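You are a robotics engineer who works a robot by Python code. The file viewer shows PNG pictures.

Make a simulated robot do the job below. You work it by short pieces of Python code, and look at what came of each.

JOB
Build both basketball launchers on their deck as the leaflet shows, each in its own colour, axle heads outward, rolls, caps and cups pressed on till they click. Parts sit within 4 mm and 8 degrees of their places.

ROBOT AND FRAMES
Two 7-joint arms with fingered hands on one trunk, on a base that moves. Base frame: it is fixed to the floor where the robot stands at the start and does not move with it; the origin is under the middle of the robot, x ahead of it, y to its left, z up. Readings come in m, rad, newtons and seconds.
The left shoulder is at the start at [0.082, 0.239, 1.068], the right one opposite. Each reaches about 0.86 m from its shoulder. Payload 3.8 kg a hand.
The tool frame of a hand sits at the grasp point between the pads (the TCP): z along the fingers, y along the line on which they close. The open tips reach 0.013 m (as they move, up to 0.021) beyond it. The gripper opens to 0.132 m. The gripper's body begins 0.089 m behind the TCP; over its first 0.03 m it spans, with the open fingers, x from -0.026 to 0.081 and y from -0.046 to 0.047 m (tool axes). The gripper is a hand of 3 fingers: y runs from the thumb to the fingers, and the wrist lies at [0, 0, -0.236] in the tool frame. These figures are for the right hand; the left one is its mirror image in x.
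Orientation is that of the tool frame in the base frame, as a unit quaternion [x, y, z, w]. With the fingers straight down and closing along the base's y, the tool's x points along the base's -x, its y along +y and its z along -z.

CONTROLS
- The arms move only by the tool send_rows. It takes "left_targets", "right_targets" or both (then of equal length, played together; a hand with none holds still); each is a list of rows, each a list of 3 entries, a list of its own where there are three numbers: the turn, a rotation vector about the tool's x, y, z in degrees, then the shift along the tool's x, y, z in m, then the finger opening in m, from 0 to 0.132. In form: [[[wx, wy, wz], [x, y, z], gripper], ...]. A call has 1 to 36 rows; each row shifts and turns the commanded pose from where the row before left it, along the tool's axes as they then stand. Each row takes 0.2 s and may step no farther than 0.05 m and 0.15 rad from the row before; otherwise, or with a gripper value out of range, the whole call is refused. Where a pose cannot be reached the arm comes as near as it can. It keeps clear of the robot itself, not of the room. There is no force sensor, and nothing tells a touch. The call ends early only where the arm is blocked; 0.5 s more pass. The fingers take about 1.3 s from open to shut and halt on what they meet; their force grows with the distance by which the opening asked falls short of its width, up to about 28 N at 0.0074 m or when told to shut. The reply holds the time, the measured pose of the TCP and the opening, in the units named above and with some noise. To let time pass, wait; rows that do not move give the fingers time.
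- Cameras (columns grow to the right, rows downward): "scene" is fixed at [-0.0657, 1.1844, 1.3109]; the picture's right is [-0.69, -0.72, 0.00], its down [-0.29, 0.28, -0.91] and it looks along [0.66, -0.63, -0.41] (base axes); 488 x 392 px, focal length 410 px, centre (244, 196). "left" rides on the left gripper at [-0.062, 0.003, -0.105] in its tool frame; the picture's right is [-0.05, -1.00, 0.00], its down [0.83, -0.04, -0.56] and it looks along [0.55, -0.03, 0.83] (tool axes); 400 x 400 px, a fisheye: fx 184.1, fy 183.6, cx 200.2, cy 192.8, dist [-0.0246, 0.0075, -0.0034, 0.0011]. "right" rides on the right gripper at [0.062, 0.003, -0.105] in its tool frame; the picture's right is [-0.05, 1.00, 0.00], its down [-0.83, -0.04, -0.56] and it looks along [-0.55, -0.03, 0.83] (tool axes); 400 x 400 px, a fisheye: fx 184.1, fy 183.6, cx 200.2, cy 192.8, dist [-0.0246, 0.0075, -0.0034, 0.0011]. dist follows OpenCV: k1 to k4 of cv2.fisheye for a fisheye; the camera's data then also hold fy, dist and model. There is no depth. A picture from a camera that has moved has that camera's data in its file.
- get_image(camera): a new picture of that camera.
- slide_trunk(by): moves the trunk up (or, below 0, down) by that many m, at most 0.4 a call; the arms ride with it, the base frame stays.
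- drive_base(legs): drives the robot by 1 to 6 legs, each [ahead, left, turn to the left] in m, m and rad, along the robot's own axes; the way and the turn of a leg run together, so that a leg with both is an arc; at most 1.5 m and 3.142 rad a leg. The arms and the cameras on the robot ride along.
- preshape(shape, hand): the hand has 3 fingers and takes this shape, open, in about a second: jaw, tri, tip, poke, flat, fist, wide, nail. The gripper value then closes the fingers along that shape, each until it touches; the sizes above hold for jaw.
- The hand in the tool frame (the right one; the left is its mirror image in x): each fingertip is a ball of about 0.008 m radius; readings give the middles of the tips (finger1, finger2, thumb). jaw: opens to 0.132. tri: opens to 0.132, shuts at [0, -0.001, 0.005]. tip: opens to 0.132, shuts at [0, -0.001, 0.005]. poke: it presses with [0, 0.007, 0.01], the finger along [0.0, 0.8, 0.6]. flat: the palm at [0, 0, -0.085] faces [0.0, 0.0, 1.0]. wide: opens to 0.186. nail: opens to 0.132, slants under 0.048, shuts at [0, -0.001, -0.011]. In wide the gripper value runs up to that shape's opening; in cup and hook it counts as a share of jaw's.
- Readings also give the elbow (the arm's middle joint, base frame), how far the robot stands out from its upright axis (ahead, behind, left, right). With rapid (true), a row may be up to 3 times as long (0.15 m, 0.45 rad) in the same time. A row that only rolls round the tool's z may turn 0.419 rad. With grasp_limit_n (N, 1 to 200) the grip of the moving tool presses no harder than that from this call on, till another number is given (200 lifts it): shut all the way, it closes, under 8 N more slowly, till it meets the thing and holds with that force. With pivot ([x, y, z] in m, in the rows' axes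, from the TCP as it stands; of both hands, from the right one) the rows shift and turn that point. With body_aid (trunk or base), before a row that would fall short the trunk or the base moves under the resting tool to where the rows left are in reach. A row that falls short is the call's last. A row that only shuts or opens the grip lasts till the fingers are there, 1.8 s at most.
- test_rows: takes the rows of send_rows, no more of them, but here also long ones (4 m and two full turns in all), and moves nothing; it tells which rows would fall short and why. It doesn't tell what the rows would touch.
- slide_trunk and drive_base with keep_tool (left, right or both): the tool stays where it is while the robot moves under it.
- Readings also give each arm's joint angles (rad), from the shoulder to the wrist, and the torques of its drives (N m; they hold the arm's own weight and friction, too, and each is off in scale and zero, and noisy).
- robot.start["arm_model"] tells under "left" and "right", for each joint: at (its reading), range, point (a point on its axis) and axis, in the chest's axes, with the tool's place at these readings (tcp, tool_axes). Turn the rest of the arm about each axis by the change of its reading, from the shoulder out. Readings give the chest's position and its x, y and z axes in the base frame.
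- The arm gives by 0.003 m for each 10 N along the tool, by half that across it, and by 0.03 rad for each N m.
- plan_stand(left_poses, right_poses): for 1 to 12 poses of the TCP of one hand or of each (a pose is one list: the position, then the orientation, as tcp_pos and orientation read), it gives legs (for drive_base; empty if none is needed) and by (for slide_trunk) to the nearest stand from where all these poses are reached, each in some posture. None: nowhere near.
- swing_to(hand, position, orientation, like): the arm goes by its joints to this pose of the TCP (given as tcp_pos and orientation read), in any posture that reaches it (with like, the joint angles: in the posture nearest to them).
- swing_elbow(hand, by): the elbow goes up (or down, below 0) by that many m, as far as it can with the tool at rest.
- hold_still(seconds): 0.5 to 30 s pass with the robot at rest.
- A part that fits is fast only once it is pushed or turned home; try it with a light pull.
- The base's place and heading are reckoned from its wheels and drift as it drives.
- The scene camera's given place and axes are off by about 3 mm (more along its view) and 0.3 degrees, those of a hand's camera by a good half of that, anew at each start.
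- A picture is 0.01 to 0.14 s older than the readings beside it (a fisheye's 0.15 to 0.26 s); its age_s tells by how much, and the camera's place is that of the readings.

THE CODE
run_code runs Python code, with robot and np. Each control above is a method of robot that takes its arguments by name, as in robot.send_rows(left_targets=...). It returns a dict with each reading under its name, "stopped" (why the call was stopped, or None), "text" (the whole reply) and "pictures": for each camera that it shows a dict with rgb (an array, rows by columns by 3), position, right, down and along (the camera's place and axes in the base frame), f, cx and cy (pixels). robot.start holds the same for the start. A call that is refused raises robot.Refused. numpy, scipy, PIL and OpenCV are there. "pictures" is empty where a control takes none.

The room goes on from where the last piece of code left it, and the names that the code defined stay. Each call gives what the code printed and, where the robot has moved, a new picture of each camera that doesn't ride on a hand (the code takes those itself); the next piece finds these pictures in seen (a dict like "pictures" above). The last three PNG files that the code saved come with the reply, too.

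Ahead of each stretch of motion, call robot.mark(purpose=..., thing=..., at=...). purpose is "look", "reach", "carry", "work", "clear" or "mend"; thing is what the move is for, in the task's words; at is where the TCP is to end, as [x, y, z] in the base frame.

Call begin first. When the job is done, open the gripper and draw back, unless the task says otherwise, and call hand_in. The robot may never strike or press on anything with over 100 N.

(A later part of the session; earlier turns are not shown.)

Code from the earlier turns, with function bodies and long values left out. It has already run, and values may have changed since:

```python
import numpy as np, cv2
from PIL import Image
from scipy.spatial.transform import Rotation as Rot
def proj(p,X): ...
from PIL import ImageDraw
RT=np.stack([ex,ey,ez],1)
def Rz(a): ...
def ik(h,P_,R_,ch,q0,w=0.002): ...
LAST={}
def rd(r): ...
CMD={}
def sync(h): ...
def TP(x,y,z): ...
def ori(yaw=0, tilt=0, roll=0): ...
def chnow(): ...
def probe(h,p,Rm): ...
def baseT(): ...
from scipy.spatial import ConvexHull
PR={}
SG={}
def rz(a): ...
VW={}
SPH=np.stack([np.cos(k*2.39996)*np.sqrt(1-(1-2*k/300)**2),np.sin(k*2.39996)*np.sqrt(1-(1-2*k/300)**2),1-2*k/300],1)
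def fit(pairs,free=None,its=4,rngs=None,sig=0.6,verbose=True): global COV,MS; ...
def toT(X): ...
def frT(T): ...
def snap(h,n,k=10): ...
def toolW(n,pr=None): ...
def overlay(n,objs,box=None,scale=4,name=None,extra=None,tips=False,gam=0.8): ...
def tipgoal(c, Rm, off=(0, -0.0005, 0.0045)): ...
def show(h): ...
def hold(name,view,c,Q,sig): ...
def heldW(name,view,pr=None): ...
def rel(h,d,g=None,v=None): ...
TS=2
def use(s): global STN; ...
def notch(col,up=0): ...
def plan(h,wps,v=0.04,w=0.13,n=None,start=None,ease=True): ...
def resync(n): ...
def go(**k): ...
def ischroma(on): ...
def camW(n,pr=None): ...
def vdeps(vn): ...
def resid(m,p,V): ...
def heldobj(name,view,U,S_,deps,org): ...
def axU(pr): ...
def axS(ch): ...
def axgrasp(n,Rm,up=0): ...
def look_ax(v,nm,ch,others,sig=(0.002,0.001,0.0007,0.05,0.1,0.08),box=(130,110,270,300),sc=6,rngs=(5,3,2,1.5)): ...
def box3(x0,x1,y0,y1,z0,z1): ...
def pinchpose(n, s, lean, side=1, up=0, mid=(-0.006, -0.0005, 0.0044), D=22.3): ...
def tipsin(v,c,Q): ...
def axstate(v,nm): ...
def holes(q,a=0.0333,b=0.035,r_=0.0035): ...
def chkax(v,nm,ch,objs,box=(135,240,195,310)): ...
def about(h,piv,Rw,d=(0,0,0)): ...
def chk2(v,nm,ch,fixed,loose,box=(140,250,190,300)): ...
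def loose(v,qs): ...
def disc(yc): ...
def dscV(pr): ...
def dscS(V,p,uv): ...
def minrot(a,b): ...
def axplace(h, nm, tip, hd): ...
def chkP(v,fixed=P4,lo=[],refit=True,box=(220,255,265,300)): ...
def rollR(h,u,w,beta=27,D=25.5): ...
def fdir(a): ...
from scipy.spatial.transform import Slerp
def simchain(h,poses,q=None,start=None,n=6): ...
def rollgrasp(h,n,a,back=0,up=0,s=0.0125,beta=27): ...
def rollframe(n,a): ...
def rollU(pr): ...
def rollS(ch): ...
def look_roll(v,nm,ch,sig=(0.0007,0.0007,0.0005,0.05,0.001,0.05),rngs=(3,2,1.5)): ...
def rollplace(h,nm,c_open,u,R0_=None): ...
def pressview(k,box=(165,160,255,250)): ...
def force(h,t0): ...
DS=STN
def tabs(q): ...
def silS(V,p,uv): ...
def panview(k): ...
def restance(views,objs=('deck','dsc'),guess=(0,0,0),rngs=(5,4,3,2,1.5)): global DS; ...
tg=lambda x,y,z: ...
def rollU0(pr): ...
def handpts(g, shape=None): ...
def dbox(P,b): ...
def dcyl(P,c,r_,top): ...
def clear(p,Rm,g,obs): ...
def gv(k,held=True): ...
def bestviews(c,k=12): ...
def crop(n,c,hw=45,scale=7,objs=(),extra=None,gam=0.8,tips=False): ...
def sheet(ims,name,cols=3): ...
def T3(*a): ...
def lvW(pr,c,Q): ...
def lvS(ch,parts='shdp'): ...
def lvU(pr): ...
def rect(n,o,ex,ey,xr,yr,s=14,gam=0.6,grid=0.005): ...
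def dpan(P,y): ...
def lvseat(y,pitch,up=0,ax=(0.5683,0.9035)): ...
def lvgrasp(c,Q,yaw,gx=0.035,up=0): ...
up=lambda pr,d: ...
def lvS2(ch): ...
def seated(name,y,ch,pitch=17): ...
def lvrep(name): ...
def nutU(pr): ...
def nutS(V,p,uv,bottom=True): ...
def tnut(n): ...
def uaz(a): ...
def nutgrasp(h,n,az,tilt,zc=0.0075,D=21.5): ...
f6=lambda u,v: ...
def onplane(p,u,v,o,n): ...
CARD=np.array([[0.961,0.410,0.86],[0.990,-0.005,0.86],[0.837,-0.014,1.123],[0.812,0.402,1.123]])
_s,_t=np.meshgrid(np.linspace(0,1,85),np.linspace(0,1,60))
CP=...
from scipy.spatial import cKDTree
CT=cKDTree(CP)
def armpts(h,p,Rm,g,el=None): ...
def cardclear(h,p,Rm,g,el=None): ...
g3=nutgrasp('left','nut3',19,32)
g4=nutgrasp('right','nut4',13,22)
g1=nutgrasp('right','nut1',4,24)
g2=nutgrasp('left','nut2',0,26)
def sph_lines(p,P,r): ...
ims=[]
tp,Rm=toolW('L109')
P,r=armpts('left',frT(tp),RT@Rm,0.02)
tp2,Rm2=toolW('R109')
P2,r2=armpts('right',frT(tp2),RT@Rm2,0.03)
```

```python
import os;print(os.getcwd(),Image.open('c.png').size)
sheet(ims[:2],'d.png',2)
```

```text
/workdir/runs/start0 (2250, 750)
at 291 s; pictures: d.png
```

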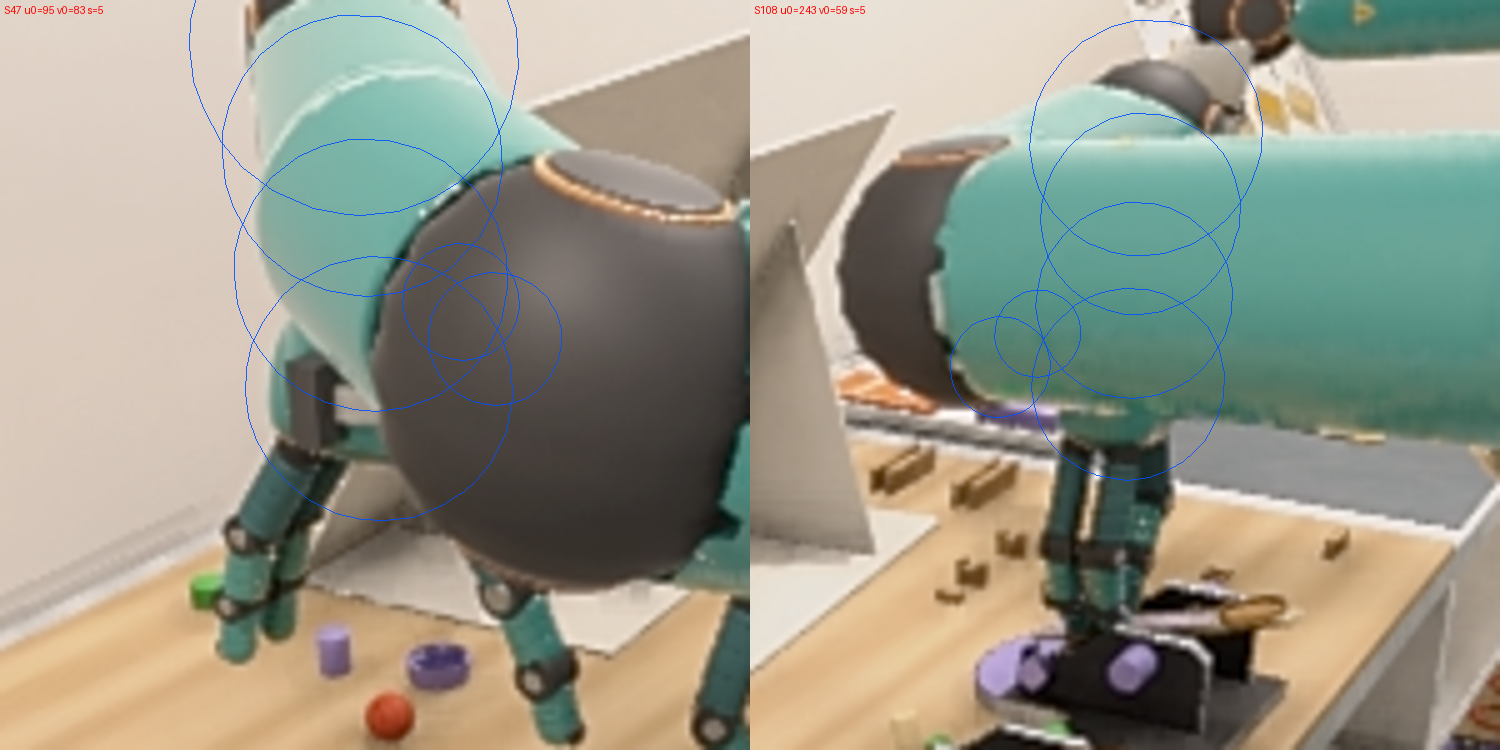

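```python
def armpts(h,p,Rm,g,el=None):
    s=1 if h=='right' else -1
    H=np.vstack([handpts(g)]+[[0,0,z,0.046] for z in np.linspace(-0.115,-0.2,5)]+[[s*0.0675,0.003,-0.1135,0.018],[s*0.05,0,-0.14,0.018],[0,0,-0.236,0.05]])
    P=toT(p+H[:,:3]@Rm.T);r=H[:,3]
    if el is not None:
        F=P[-1]+np.linspace(0,1,10)[:,None]*(el-P[-1]);P=np.vstack([P,F]);r=np.r_[r,np.linspace(0.045,0.062,10)]
    return P,r
def pathclear(h,wps,g=0.03):
    p0,R0_=CMD[h][:2];q=np.array(LAST[h+'_joint angles']);ch=chnow();out=[]
    for w in wps:
        p1=w[0];R1=w[1] if w[1] is not None else R0_;sl=Slerp([0,1],Rot.from_matrix(np.array([R0_,R1])));best=(1e9,);ez=9
        for s in np.linspace(0,1,9)[1:]:
            p=p0+(p1-p0)*s;Rm=sl(s).as_matrix();q,e,a,el=ik(h,p,Rm,ch,q,w=0.003);best=min(best,cardclear(h,p,Rm,g,el));ez=min(ez,el[2])
        out.append((float(best[0]),best[1],round(float(ez),3)));p0,R0_=p1,R1
    print(h,'card clearance/part/elbow z',out)
use(TS)
k=dict(left=[(frT(np.array([0.72,0.55,0.985])),Slerp([0,1],Rot.from_matrix([CMD['left'][1],g3[1]]))(0.5).as_matrix(),0.025),(g3[0]+RT@[-0.03,-0.008,0.055],g3[1],0.025),(g3[0]+[0,0,0.012],g3[1],0.025,0.02)],
       right=[(g4[0]+RT@[-0.03,-0.015,0.05],g4[1],0.025),(g4[0]+[0,0,0.012],g4[1],0.025,0.02)])
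pathclear('left',k['left']);pathclear('right',k['right'])
go(test=True,**k)
```

```text
left card clearance/part/elbow z [(72.3, 59, 1.103), (127.2, 47, 1.075), (164.2, 61, 1.059)]
right card clearance/part/elbow z [(21.8, 59, 1.081), (19.7, 61, 1.064)]
21 rows: ['every row is in reach']
at 291 s; pictures: scene
```

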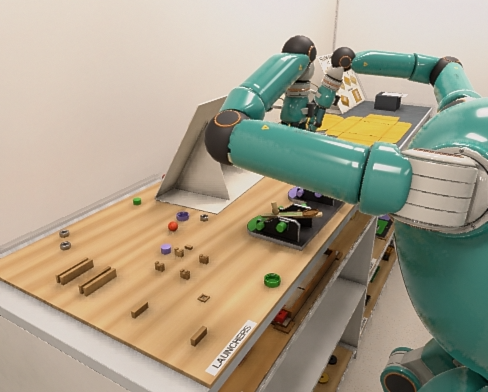

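```python
robot.mark(purpose='reach',thing='nuts',at=g3[0].tolist())
go(**k);snap('left','L110');snap('right','R110')
def nutpose(n): return np.r_[PR[n][:2],PR['zt'][0]+PR['nd'][1]],rz(PR[n][2])
def seenut(v,n,rngs=(8,6,4,3,2,1.5)):
    SG[n][0][:]=PR[n];SG[n][1][:]=[0.004,0.004,0.2]
    fit([(v,n)],free=lambda m:m==n,its=len(rngs),rngs=rngs);print(n,np.round(PR[n][:2],4),np.round(np.degrees(PR[n][2])%60,1))
seenut('L110','nut3');seenut('R110','nut4')
sheet([crop('L110',nutpose('nut3')[0],70,5,['nut3'],tips=True),crop('R110',nutpose('nut4')[0],70,5,['nut4'],tips=True)],'a.png',2)
```

```text
left t 295.9 at [1006.2  660.6  884.5] err [ 0.4  0.6 -1.5] rot [0.16 0.55 0.32] grip 0.024 
    q [1.876, 0.935, -1.246, 0.834, -1.925, 1.161, -1.211] tq [19.82, 5.24, 4.68, -0.21, -0.25, -0.33, 0.02] 
    tips [[-11.8, 21.2, 5.8], [11.3, 20.9, 5.5], [0.1, -21.1, 3.8]]
right t 295.9 at [923.8 -62.8 883.9] err [ 0.7 -1.1 -1.6] rot [-0.04 -0.1  -0.1 ] grip 0.0262 
    q [1.646, 1.14, -0.855, 1.038, -1.744, 1.354, -1.95] tq [15.49, 9.07, 5.44, 1.61, 0.08, -0.38, -0.09] 
    tips [[11.1, 21.7, 4.8], [-11.7, 21.1, 5.3], [0.1, -22.0, 4.0]]
L110 nut3:49/0.50 | dv [0. 0. 0. 0. 0. 0.]
nut3 [1.0024 0.6598] 44.9
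R110 nut4:48/0.43 | dv [0. 0. 0. 0. 0. 0.]
nut4 [ 0.9204 -0.0644] 41.7
at 296 s; pictures: scene, a.png
```

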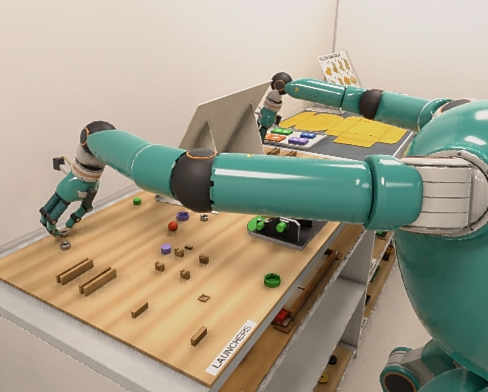

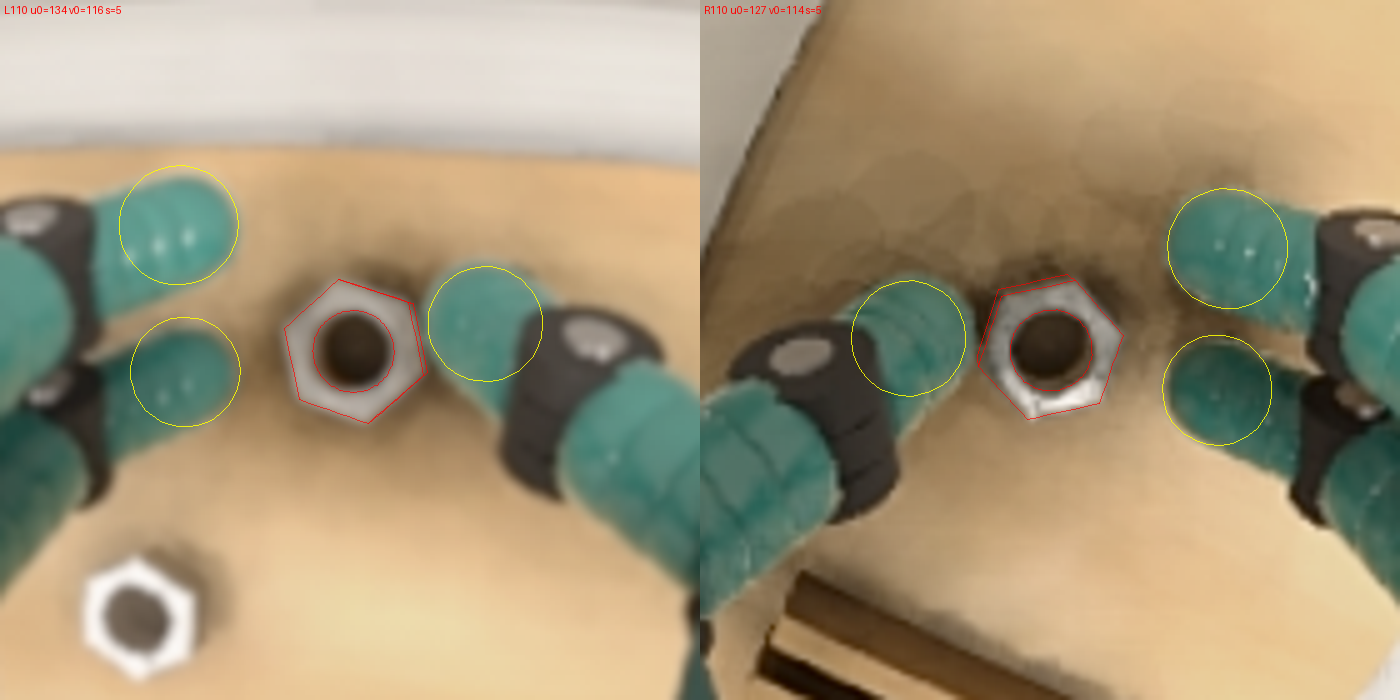

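```python
NM={'right':np.array([-0.0058,0.0005,0.0045]),'left':np.array([0.0058,0.0005,0.0045])}
resync('L110');resync('R110')
g3=nutgrasp('left','nut3',17,32,D=20.5);g4=nutgrasp('right','nut4',12,22,D=20.5)
tq0={h:np.array(LAST[h+'_joint torques']) for h in('left','right')}
go(left=[(g3[0],g3[1],None,0.004)],right=[(g4[0],g4[1],None,0.004)]);snap('left','L111');snap('right','R111')
for h in tq0: force(h,tq0[h])
seenut('L111','nut3',(3,2,1.5));seenut('R111','nut4',(3,2,1.5))
def tipsnut(v,n,az):
    c=np.r_[PR[n][:2],PR['zt'][0]];a=np.degrees(PR[n][2])-90;a=a+60*np.round((az-a)/60);return tipsin(v,c,Rz(a)).tolist()
print(tipsnut('L111','nut3',17),tipsnut('R111','nut4',12))
sheet([crop('L111',nutpose('nut3')[0],70,5,['nut3'],tips=True),crop('R111',nutpose('nut4')[0],70,5,['nut4'],tips=True)],'a.png',2)
```

```text
resync left [1005.6  660.4  884.1] d [-0.1  0.3 -1.9] [0.23 0.57 0.29]
resync right [923.5 -63.3 883.8] d [ 0.3 -1.6 -1.7] [-0.07 -0.   -0.1 ]
left t 297.7 at [1005.9  658.1  877.2] err [0.8 0.2 3.4] rot [ 0.08 -0.51 -0.25] grip 0.0259 
    q [1.843, 0.97, -1.232, 0.895, -1.915, 1.11, -1.243] tq [16.25, 5.09, 3.84, -0.28, 0.03, 0.17, -0.07] 
    tips [[-11.8, 21.2, 5.8], [11.3, 20.9, 5.5], [0.1, -21.1, 3.3]]
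right t 297.7 at [921.9 -59.6 877.6] err [-1.1  1.7  4.3] rot [ 0.13 -0.06 -0.14] grip 0.0261 
    q [1.63, 1.138, -0.857, 1.061, -1.756, 1.337, -1.88] tq [12.95, 7.08, 3.33, 1.1, -0.06, -0.03, -0.16] 
    tips [[11.1, 21.7, 4.8], [-11.7, 21.1, 5.3], [0.0, -20.0, 3.7]]
left F [-0.3  0.5 -4.3] Jy [-0.22  0.7  -0.17 -0.41 -0.19  0.11  0.  ] res [-0.49  0.44  0.48  0.12  0.04 -0.03 -0.09]
right F [ 1.1 -0.  -5.7] Jy [ 0.2  -0.63  0.09  0.35  0.22 -0.06 -0.  ] res [ 0.66 -0.56 -0.28 -0.07 -0.09  0.06 -0.07]
L111 nut3:49/0.33 | dv [0. 0. 0. 0. 0. 0.]
nut3 [1.0029 0.6611] 50.7
R111 nut4:45/0.44 | dv [0. 0. 0. 0. 0. 0.]
nut4 [ 0.9194 -0.0647] 42.3
[[21.4, 10.0, 22.6], [3.9, 19.6, 11.1], [-5.4, -22.9, 10.8]] [[21.5, -12.4, 19.7], [1.7, -19.6, 11.1], [-1.7, 23.1, 11.4]]
at 298 s; pictures: scene, a.png
```

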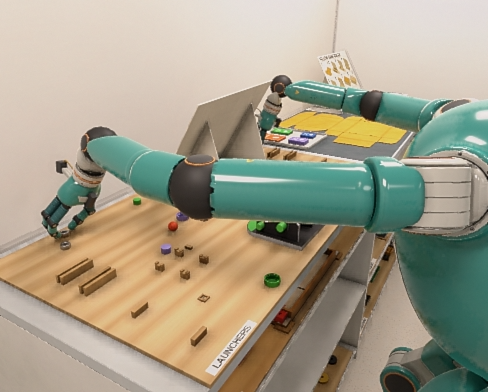

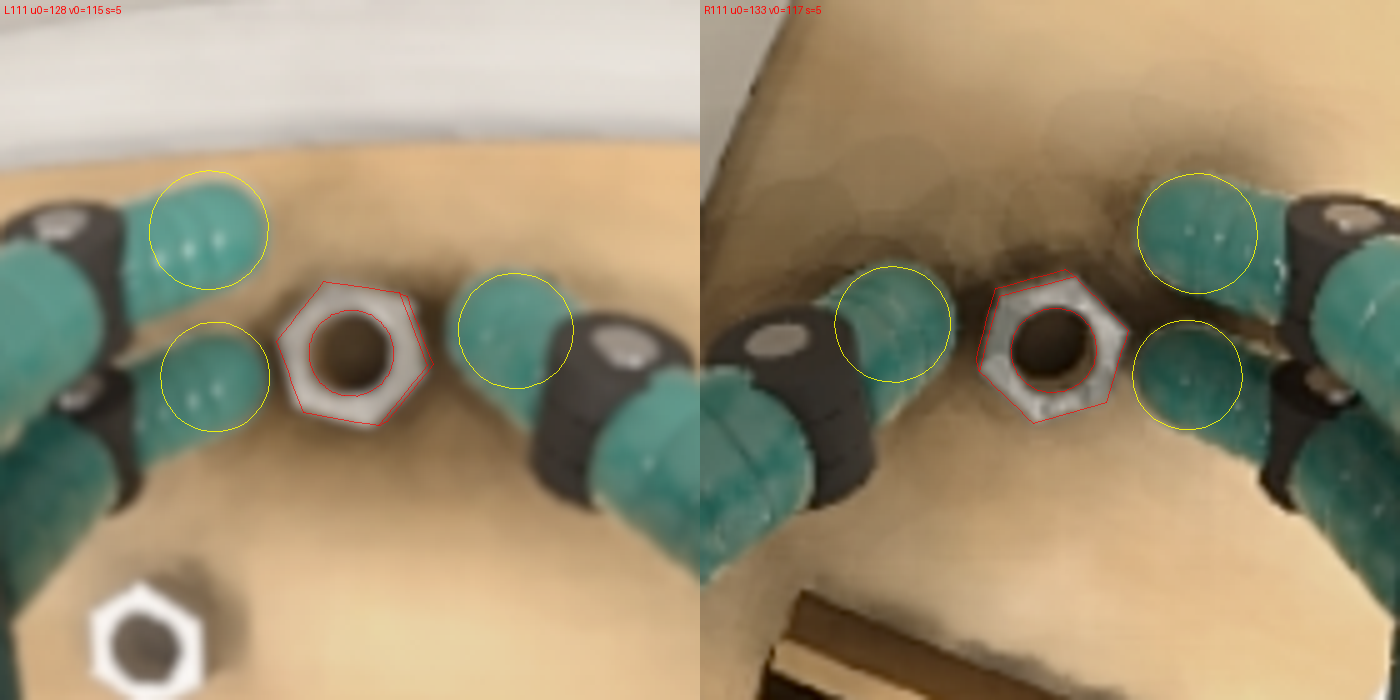

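```python
def scalefit(v,n):
    SG['v_'+v][1][:]=[0.005]*3+[0.0005]*3;old=PR['v_'+v].copy();z0=toolW(v)[0].copy()
    fit([(v,n)],free=lambda m:m=='v_'+v,its=3,rngs=[2,1.5,1.5],verbose=False);d=toolW(v)[0]-z0
    m=MS[0];print(v,'tool shift',np.round(d*1000,1),'res hex %.2f bore %.2f'%(np.mean(m['r'][m['I']<6]),np.mean(m['r'][m['I']>=12])));PR['v_'+v]=old
for v,n in(('L69','nut1'),('L57','nut1'),('L17','nut2'),('L110','nut3'),('L111','nut3'),('L111','nut2'),('R18','nut4'),('R17','nut4'),('R110','nut4'),('R111','nut4')): scalefit(v,n)
ims=[]
for a,b in(('L88','R88'),('L91','R91'),('R93','L93'),('R82','L82'),('L97','R97'),('R99','L99')):
    tp,Rm=toolW(b);T=np.array(VW[b]['p']['tips']);P=tp+T@Rm.T;print(a,np.round(np.linalg.norm(camW(a)['position']-tp),3))
    ims.append(crop(a,P.mean(0),45,6,extra=sph_lines(camW(a),P,[0.008]*3)))
sheet(ims,'a.png',3)
snap('scene','S111');tp,Rm=toolW('L111');P=tp+np.array(VW['L111']['p']['tips'])@Rm.T
crop('S111',tp,25,18,['nut3','nut2'],extra=sph_lines(camW('S111'),P,[0.008]*3)).save('b.png')
```

```text
L69 tool shift [ 0.   0.5 -0.9] res hex 0.18 bore -0.38
L57 tool shift [ 0.4 -0.9 -0.9] res hex 0.16 bore 0.06
L17 tool shift [ 0.3  0.4 -1.3] res hex 0.03 bore 0.01
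L110 tool shift [0.6 0.7 2.6] res hex 0.34 bore -0.51
L111 tool shift [-0.  -0.3  1.9] res hex 0.34 bore -0.50
L111 tool shift [ 1.5 -1.8  4.9] res hex 0.30 bore -0.59
R18 tool shift [-0.4  1.1 -0.9] res hex 0.04 bore -0.11
R17 tool shift [ 0.3  0.5 -1.2] res hex -0.02 bore 0.04
R110 tool shift [-0.8  0.3  2.9] res hex 0.21 bore -0.70
R111 tool shift [0.2 0.4 1.7] res hex 0.23 bore -0.68
L88 0.285
L91 0.269
R93 0.255
R82 0.147
L97 0.249
R99 0.295
at 298 s; pictures: a.png, b.png
```

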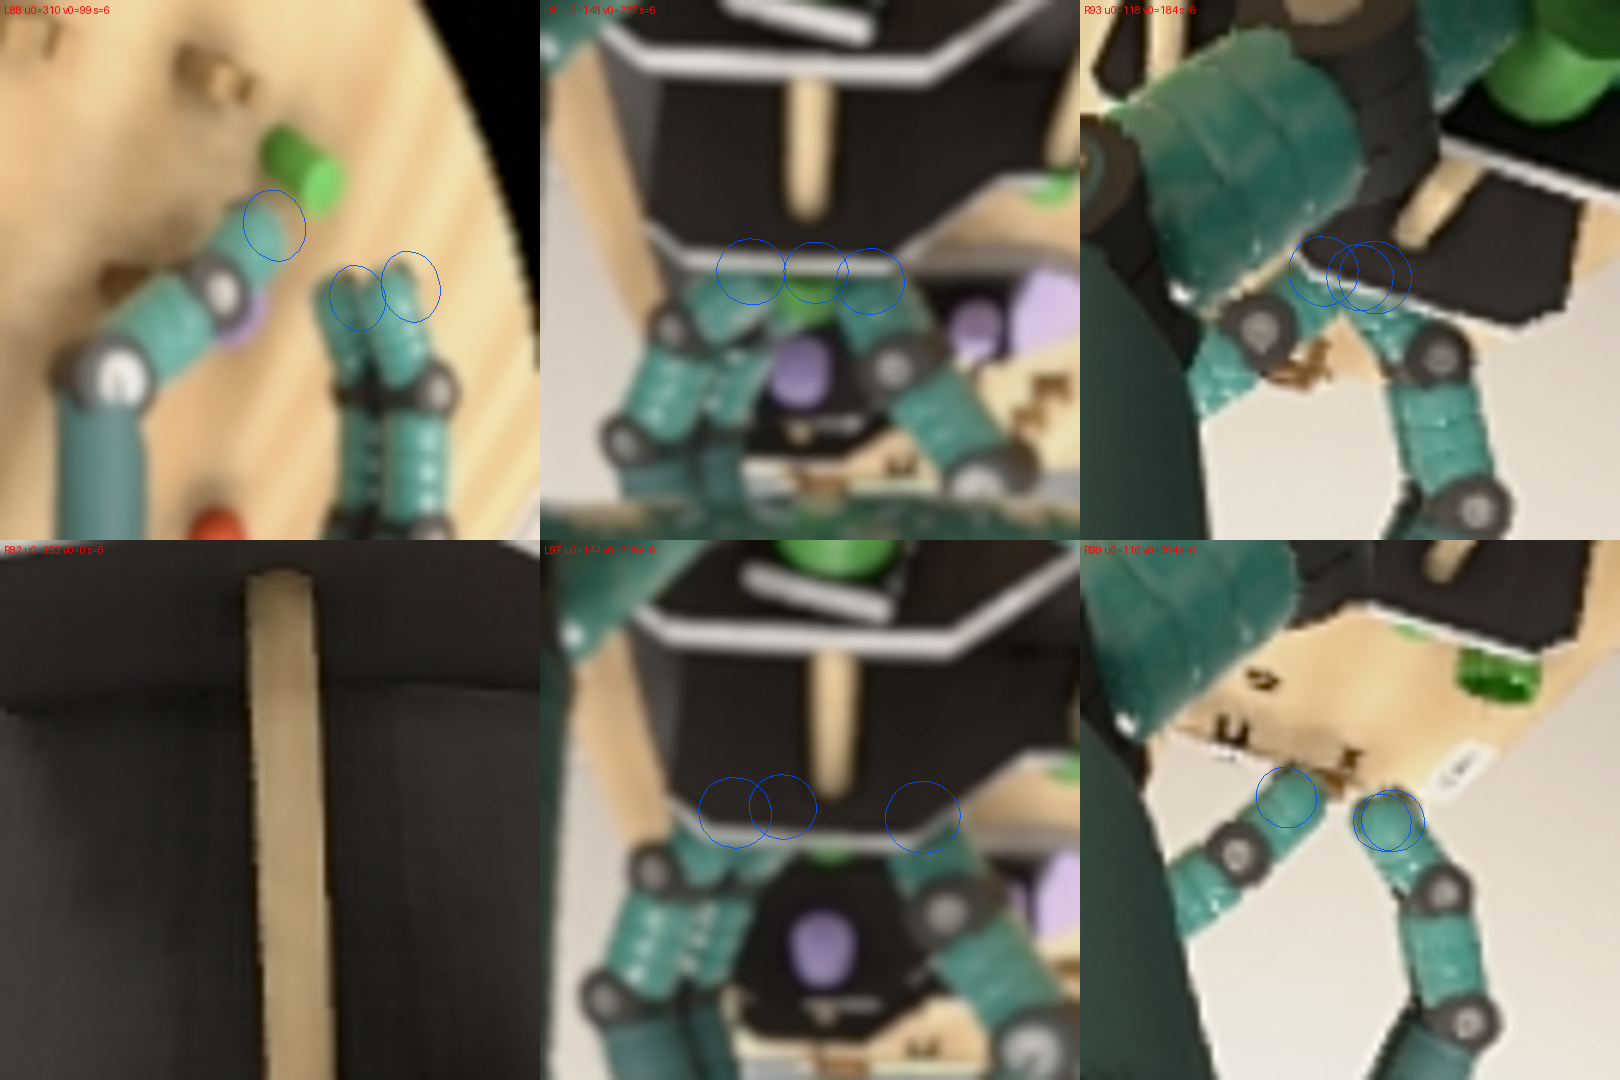

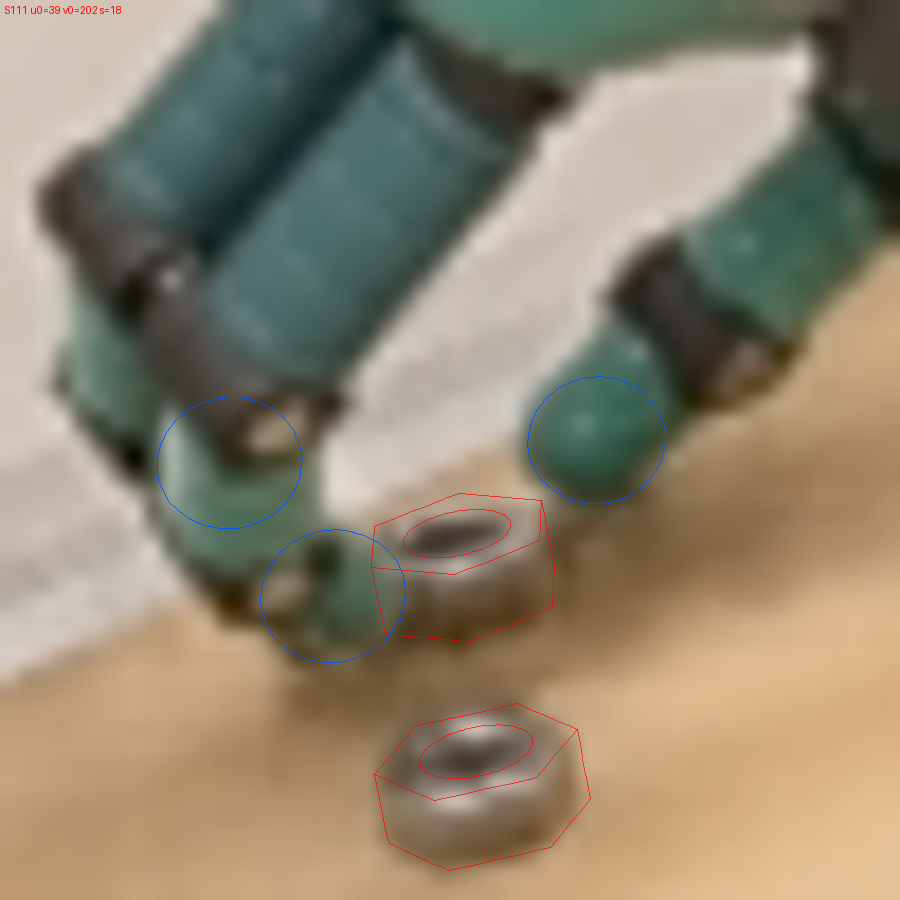

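```python
go(left=[rel('left',Rz(17)@[0.0005,0.0011,0.001])],right=[rel('right',Rz(12)@[0,-0.0012,0.0018])],grip={'left':0.009,'right':0.009},grasp_limit_n=7);snap('left','L112');snap('right','R112')
for h in tq0: force(h,tq0[h])
seenut('L112','nut3',(4,3,2,1.5));seenut('R112','nut4',(4,3,2,1.5))
print(tipsnut('L112','nut3',17),tipsnut('R112','nut4',12))
sheet([crop('L112',nutpose('nut3')[0],50,7,['nut3'],tips=True),crop('R112',nutpose('nut4')[0],50,7,['nut4'],tips=True)],'a.png',2)
```

```text
left t 299.6 at [1005.   657.6  876. ] err [-0.3 -1.5  1.2] rot [ 0.28 -0.2  -0.29] grip 0.013 
    q [1.843, 0.972, -1.234, 0.897, -1.913, 1.114, -1.244] tq [17.88, 4.64, 4.34, -0.13, 0.0, -0.15, 0.01] 
    tips [[-11.5, 8.9, 3.9], [12.5, 14.5, 5.4], [-0.4, -13.8, 3.4]]
right t 299.6 at [923.4 -61.2 875.6] err [0.1 1.2 0.5] rot [ 0.11 -0.05 -0.04] grip 0.0134 
    q [1.632, 1.136, -0.859, 1.054, -1.758, 1.339, -1.885] tq [14.05, 7.59, 4.12, 0.64, 0.06, -0.23, -0.14] 
    tips [[11.5, 13.2, 4.7], [-12.0, 15.6, 4.7], [0.0, -14.1, 4.6]]
left F [ 0.2 -0.3 -2.6] Jy [-0.22  0.7  -0.17 -0.41 -0.19  0.11  0.  ] res [-0.28  0.16  0.33 -0.03  0.03 -0.01 -0.01]
right F [ 1.1  0.  -3.8] Jy [ 0.2  -0.63  0.09  0.35  0.22 -0.05 -0.  ] res [ 0.6  -0.48 -0.16 -0.68  0.02  0.04 -0.05]
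L112 nut3:14/0.12 | dv [0. 0. 0. 0. 0. 0.]
nut3 [1.0028 0.6611] 44.2
R112 nut4:25/0.41 | dv [0. 0. 0. 0. 0. 0.]
nut4 [ 0.921  -0.0657] 40.8
[[14.8, 1.4, 20.5], [-1.8, 14.9, 8.4], [-0.8, -16.1, 11.1]] [[19.2, -4.2, 17.6], [-0.2, -15.0, 9.6], [-0.0, 17.0, 10.1]]
at 300 s; pictures: scene, a.png
```

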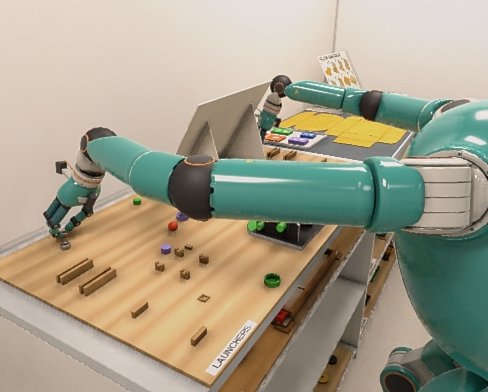

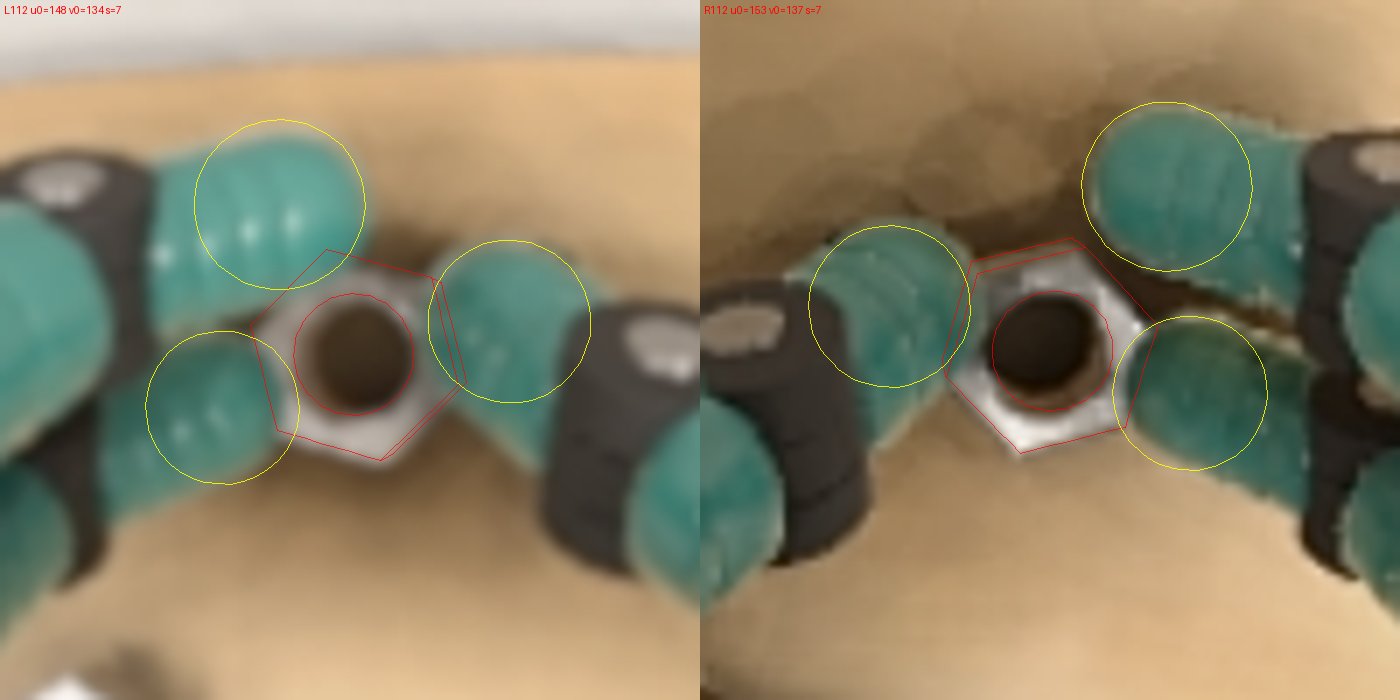

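```python
def nutS2(V,p,uv):
    return [(i,(i+1)%6,32,np.array([0.2,-0.2,-0.8])) for i in range(6)]+[(12+i,12+(i+1)%20,32,np.array([-0.4,0.1,1.0])) for i in range(20)]
for v,n,hn in(('L112','nut3','hnL'),('R112','nut4','hnR')): hold(hn,v,*nutpose(n),[0.002]*3+[0.1]*3)
resync('L112');resync('R112')
robot.mark(purpose='carry',thing='nuts',at=(CMD['left'][0]+[0,0,0.03]).tolist())
go(left=[rel('left',[-0.002,0,0.014],v=0.006),rel('left',[-0.012,-0.003,0.03],v=0.015)],right=[rel('right',[-0.002,-0.001,0.014],v=0.006),rel('right',[-0.012,-0.008,0.03],v=0.015)]);snap('left','L113');snap('right','R113')
def heldnut(v,hn,rngs=(3,2,1.5,1.5)):
    o=heldobj(hn,v,nutU,nutS2,['nd'],np.zeros(3));m=VW[v]['mask'];VW[v]['mask']=np.zeros_like(m)
    try: fit([(v,o)],free=lambda m:m==hn,its=len(rngs),rngs=rngs)
    finally: VW[v]['mask']=m
    print(hn,np.round(PR[hn][:3]*1000,1),np.round(np.degrees(PR[hn][3:]),1),np.round(COV[hn]*1000,1),tipsin(v,*heldW(hn,v)).tolist());return o
a=heldnut('L113','hnL');b=heldnut('R113','hnR')
sheet([crop('L113',heldW('hnL','L113')[0],50,7,[a]),crop('R113',heldW('hnR','R113')[0],50,7,[b])],'a.png',2)
```

```text
resync left [1004.6  658.4  876.1] d [-0.7 -0.7  1.3] [ 0.29 -0.23 -0.23]
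resync right [923.3 -61.3 875.8] d [0.1 1.2 0.7] [ 0.05 -0.03 -0.02]
left t 301.3 at [991.8 655.1 905.6] err [-0.7 -0.3 -0.5] rot [-0.12  0.05 -0.09] grip 0.0088 
    q [1.876, 1.031, -1.227, 1.0, -1.911, 1.178, -1.204] tq [19.01, 4.86, 5.4, -0.38, -0.14, -0.39, -0.05] 
    tips [[-12.2, 12.7, 5.1], [11.4, 12.2, 5.5], [0.4, -13.4, 3.9]]
right t 301.3 at [911.2 -71.5 904.8] err [-0.1 -2.2 -1. ] rot [-0.07  0.08 -0.04] grip 0.008 
    q [1.651, 1.196, -0.841, 1.108, -1.733, 1.391, -1.874] tq [16.15, 8.01, 5.29, 0.6, 0.02, -0.36, -0.12] 
    tips [[11.1, 11.6, 4.5], [-11.8, 13.2, 4.9], [0.0, -12.8, 4.3]]
L113 hnL@L113:7/0.16 | dv [0. 0. 0. 0. 0. 0.]
hnL [ 5.5 -0.2  5.1] [-0.   0.4  0.3] [ 1.   0.2  1.6 93.4 98.1 97.4] [[12.4, 14.0, 11.4], [-7.6, 11.4, -1.0], [6.6, -12.5, 1.1]]
R113 hnR@R113:12/0.30 | dv [0. 0. 0. 0. 0. 0.]
hnR [-5.6  4.4  5.3] [-1.1  0.  -0.1] [ 0.9  0.2  1.5 92.8 92.4 62.5] [[14.1, -8.9, 7.4], [-7.4, -7.8, -0.8], [7.8, 16.3, 1.0]]
at 301 s; pictures: scene, a.png
```

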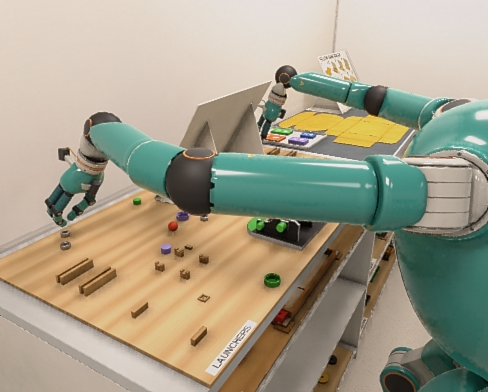

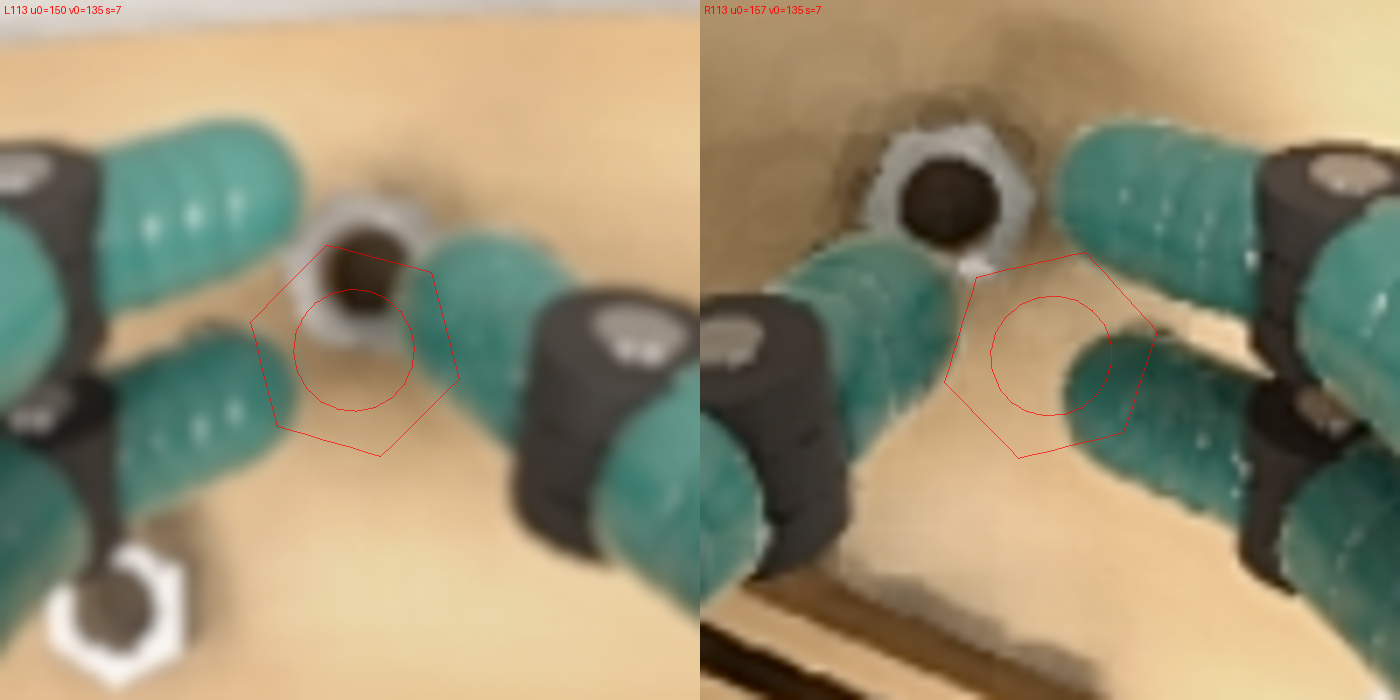

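```python
print(PR['nut3'],PR['nut4'])
seenut('L113','nut3');seenut('R113','nut4')
sheet([crop('L113',nutpose('nut3')[0],50,7,['nut3','nut2']),crop('R113',nutpose('nut4')[0],50,7,['nut4'])],'a.png',2)
cp,cr=chnow();print('chest',toT(cp),np.round(cr,3));print('base',PR['st2'],TP,LAST.get('base_pos'),[k for k in LAST.keys()])
print(robot.start['arm_model']['right'])
for t in(0,4,8,12):
    Rm=ori(180+12,t);p=tipgoal([0.9204,-0.065,0.868],Rm);print(t,probe('right',p,Rm))
```

```text
[ 1.0028  0.6611 -0.2765] [ 0.921  -0.0657  0.7118]
L113 nut3:10/0.13 | dv [0. 0. 0. 0. 0. 0.]
nut3 [0.9992 0.6598] 47.5
R113 nut4:32/0.25 | dv [0. 0. 0. 0. 0. 0.]
nut4 [ 0.9186 -0.0641] 36.6
chest [0.2533 0.3214 1.0731] [[ 0.857 -0.275  0.436]
 [ 0.246  0.961  0.125]
 [-0.453  0.     0.891]]
base [ 0.2909 -0.0036 -0.0073] <function TP at 0x7f3ff5db4a40> None ['stopped', 't', 'left_tcp_pos', 'left_orientation', 'left_grip_width', 'left_shape', 'left_fingertips', 'left_joint angles', 'left_joint torques', 'left_elbow', 'right_tcp_pos', 'right_orientation', 'right_grip_width', 'right_shape', 'right_fingertips', 'right_joint angles', 'right_joint torques', 'right_elbow', 'trunk travel left (down, up)', 'robot x, y, heading', 'stands out', 'chest position', 'chest axes', 'stopped in leg 1', "left joints allow a turn about the tool's z of", "right joints allow a turn about the tool's z of"]
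{'at': [2.24118, 0.45256, -0.90844, 1.42681, 1.74306, -2.0101, -0.02182], 'range': [[-1.15192, 2.96706], [-0.40143, 2.56563], [-2.56563, 2.56563], [0.03491, 2.51327], [-2.86234, 2.86234], [-2.00713, 2.00713], [-3.00197, 3.00197]], 'point': [[0.02, -0.1739, 0.0], [0.036, -0.2331, 0.0316], [0.1109, -0.2296, 0.0927], [0.2772, -0.1946, 0.2441], [0.2845, -0.1112, 0.2983], [0.2493, 0.0719, 0.377], [0.2741, 0.0719, 0.3279]], 'axis': [[0.0, -0.9553, 0.2955], [0.6213, -0.2316, -0.7486], [0.7745, 0.0362, 0.6315], [-0.5632, -0.4152, 0.7145], [-0.174, 0.9048, 0.3886], [0.8924, -0.022, 0.4507], [0.4508, 0.0001, -0.8926]], 'slides': [False, False, False, False, False, False, False], 'tcp': [0.3558, 0.0719, 0.166], 'tool_axes': [[-0.8926, 0.0002, -0.4508], [0.0001, 1.0, 0.0002], [0.4508, 0.0001, -0.8926]]}
0 right hand would fall short: row 1 (row 1: the arm is stretched; short by 0.008 m and 0.105 rad; no clear posture reaches the last pose from here; it does with the base 0.1 m ahead and 0.0 to the left; it does with the tool turned by [0.244, -0.454, 0.0] rad about the base axes; with body_aid the robot looks for a place from which the rows are in reach)
4 every row is in reach
8 every row is in reach
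12 every row is in reach
at 301 s; pictures: scene, a.png
```

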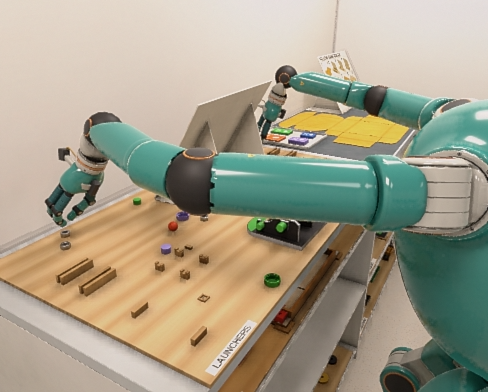

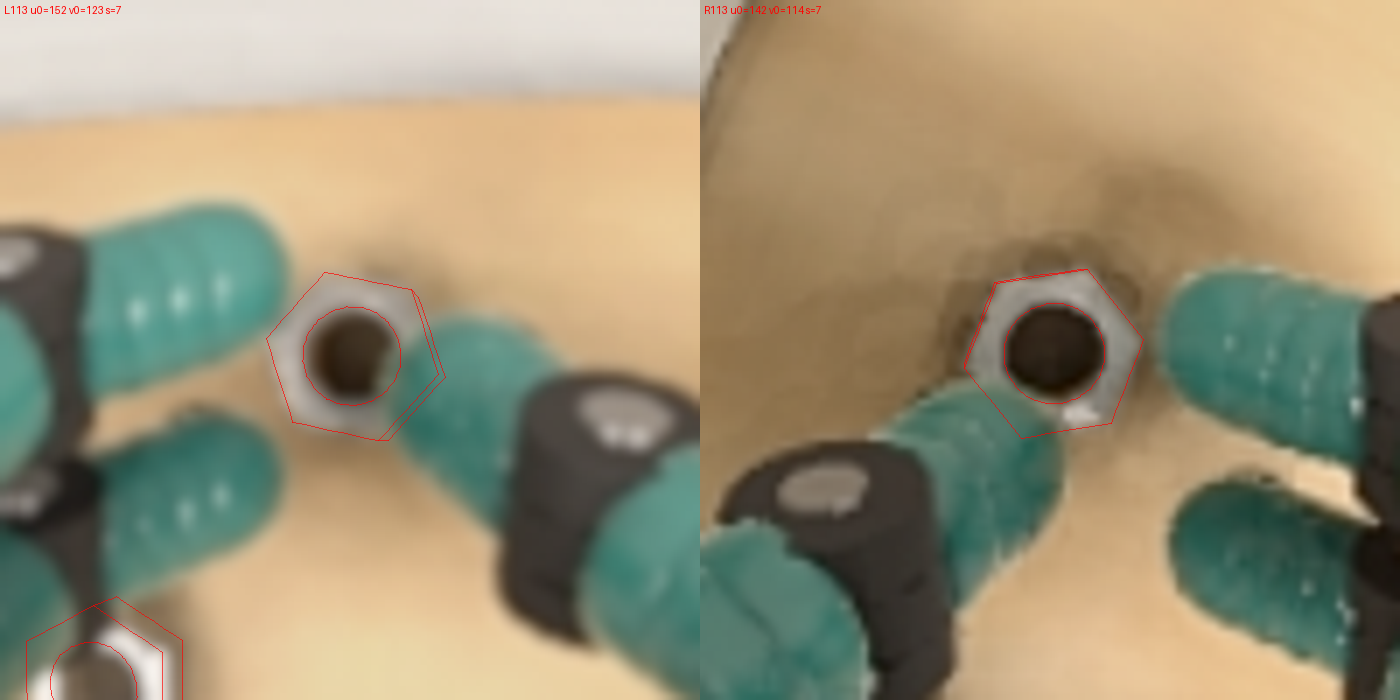

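```python
print(LAST['chest position'],LAST['chest axes'],LAST['robot x, y, heading'],LAST['stands out'],LAST['trunk travel left (down, up)'],LAST['left_elbow'],LAST['right_elbow'])
print(RT,toT(np.zeros(3)))
```

```text
[0.1518, 0.3886, 1.0731] [[0.8568, 0.2455, -0.4534], [-0.2754, 0.9613, 0.0], [0.4359, 0.1249, 0.8913]] [0.1092, 0.3768, 0.28] [0.803, 0.28, 0.457, 0.522] [-0.376, 0.106] [0.3563, 0.8575, 1.0912] [0.5518, 0.033, 1.0682]
[[ 0.958  -0.2868  0.    ]
 [ 0.2868  0.958   0.    ]
 [ 0.      0.      1.    ]] [-0.0036 -0.0073  0.    ]
at 301 s; pictures: none, as the robot has not moved
```

```python
print(robot.start.get('stands out'),baseT())
def floorrect(n,z,cx=0.25,cy=0.32,hw=0.5,s=0.6):
    p=camW(n);xs=np.arange(cx+hw,cx-hw,-0.001/s);ys=np.arange(cy+hw,cy-hw,-0.001/s)
    X=np.stack(list(np.meshgrid(xs,ys,indexing='ij'))+[np.full((len(xs),len(ys)),z)],-1);uv=proj(p,X.reshape(-1,3)).reshape(len(xs),len(ys),2).astype(np.float32)
    im=Image.fromarray(cv2.remap((255*(p['rgb']/255.)**0.7).astype(np.uint8),uv[...,0],uv[...,1],cv2.INTER_CUBIC));d=ImageDraw.Draw(im)
    u=(cy+hw-0.322)*1000*s;v=(cx+hw-0.209)*1000*s;R_=280*s;d.ellipse([u-R_,v-R_,u+R_,v+R_],outline=(255,0,0));d.line([(0,(cx+hw-0.496)*1000*s),(2000,(cx+hw-0.496)*1000*s)],fill=(0,0,255));d.text((4,4),n,fill=(255,0,0));return im
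sheet([floorrect(n,0.2) for n in('R103','L106','R100','L100','L109','L99')],'a.png',3)
overlay('S0',[],None,2,'b.png')
```

```text
[0.486, 0.28, 0.534, 0.3] [0.2091 0.3224 0.5428]
at 301 s; pictures: a.png, b.png
```

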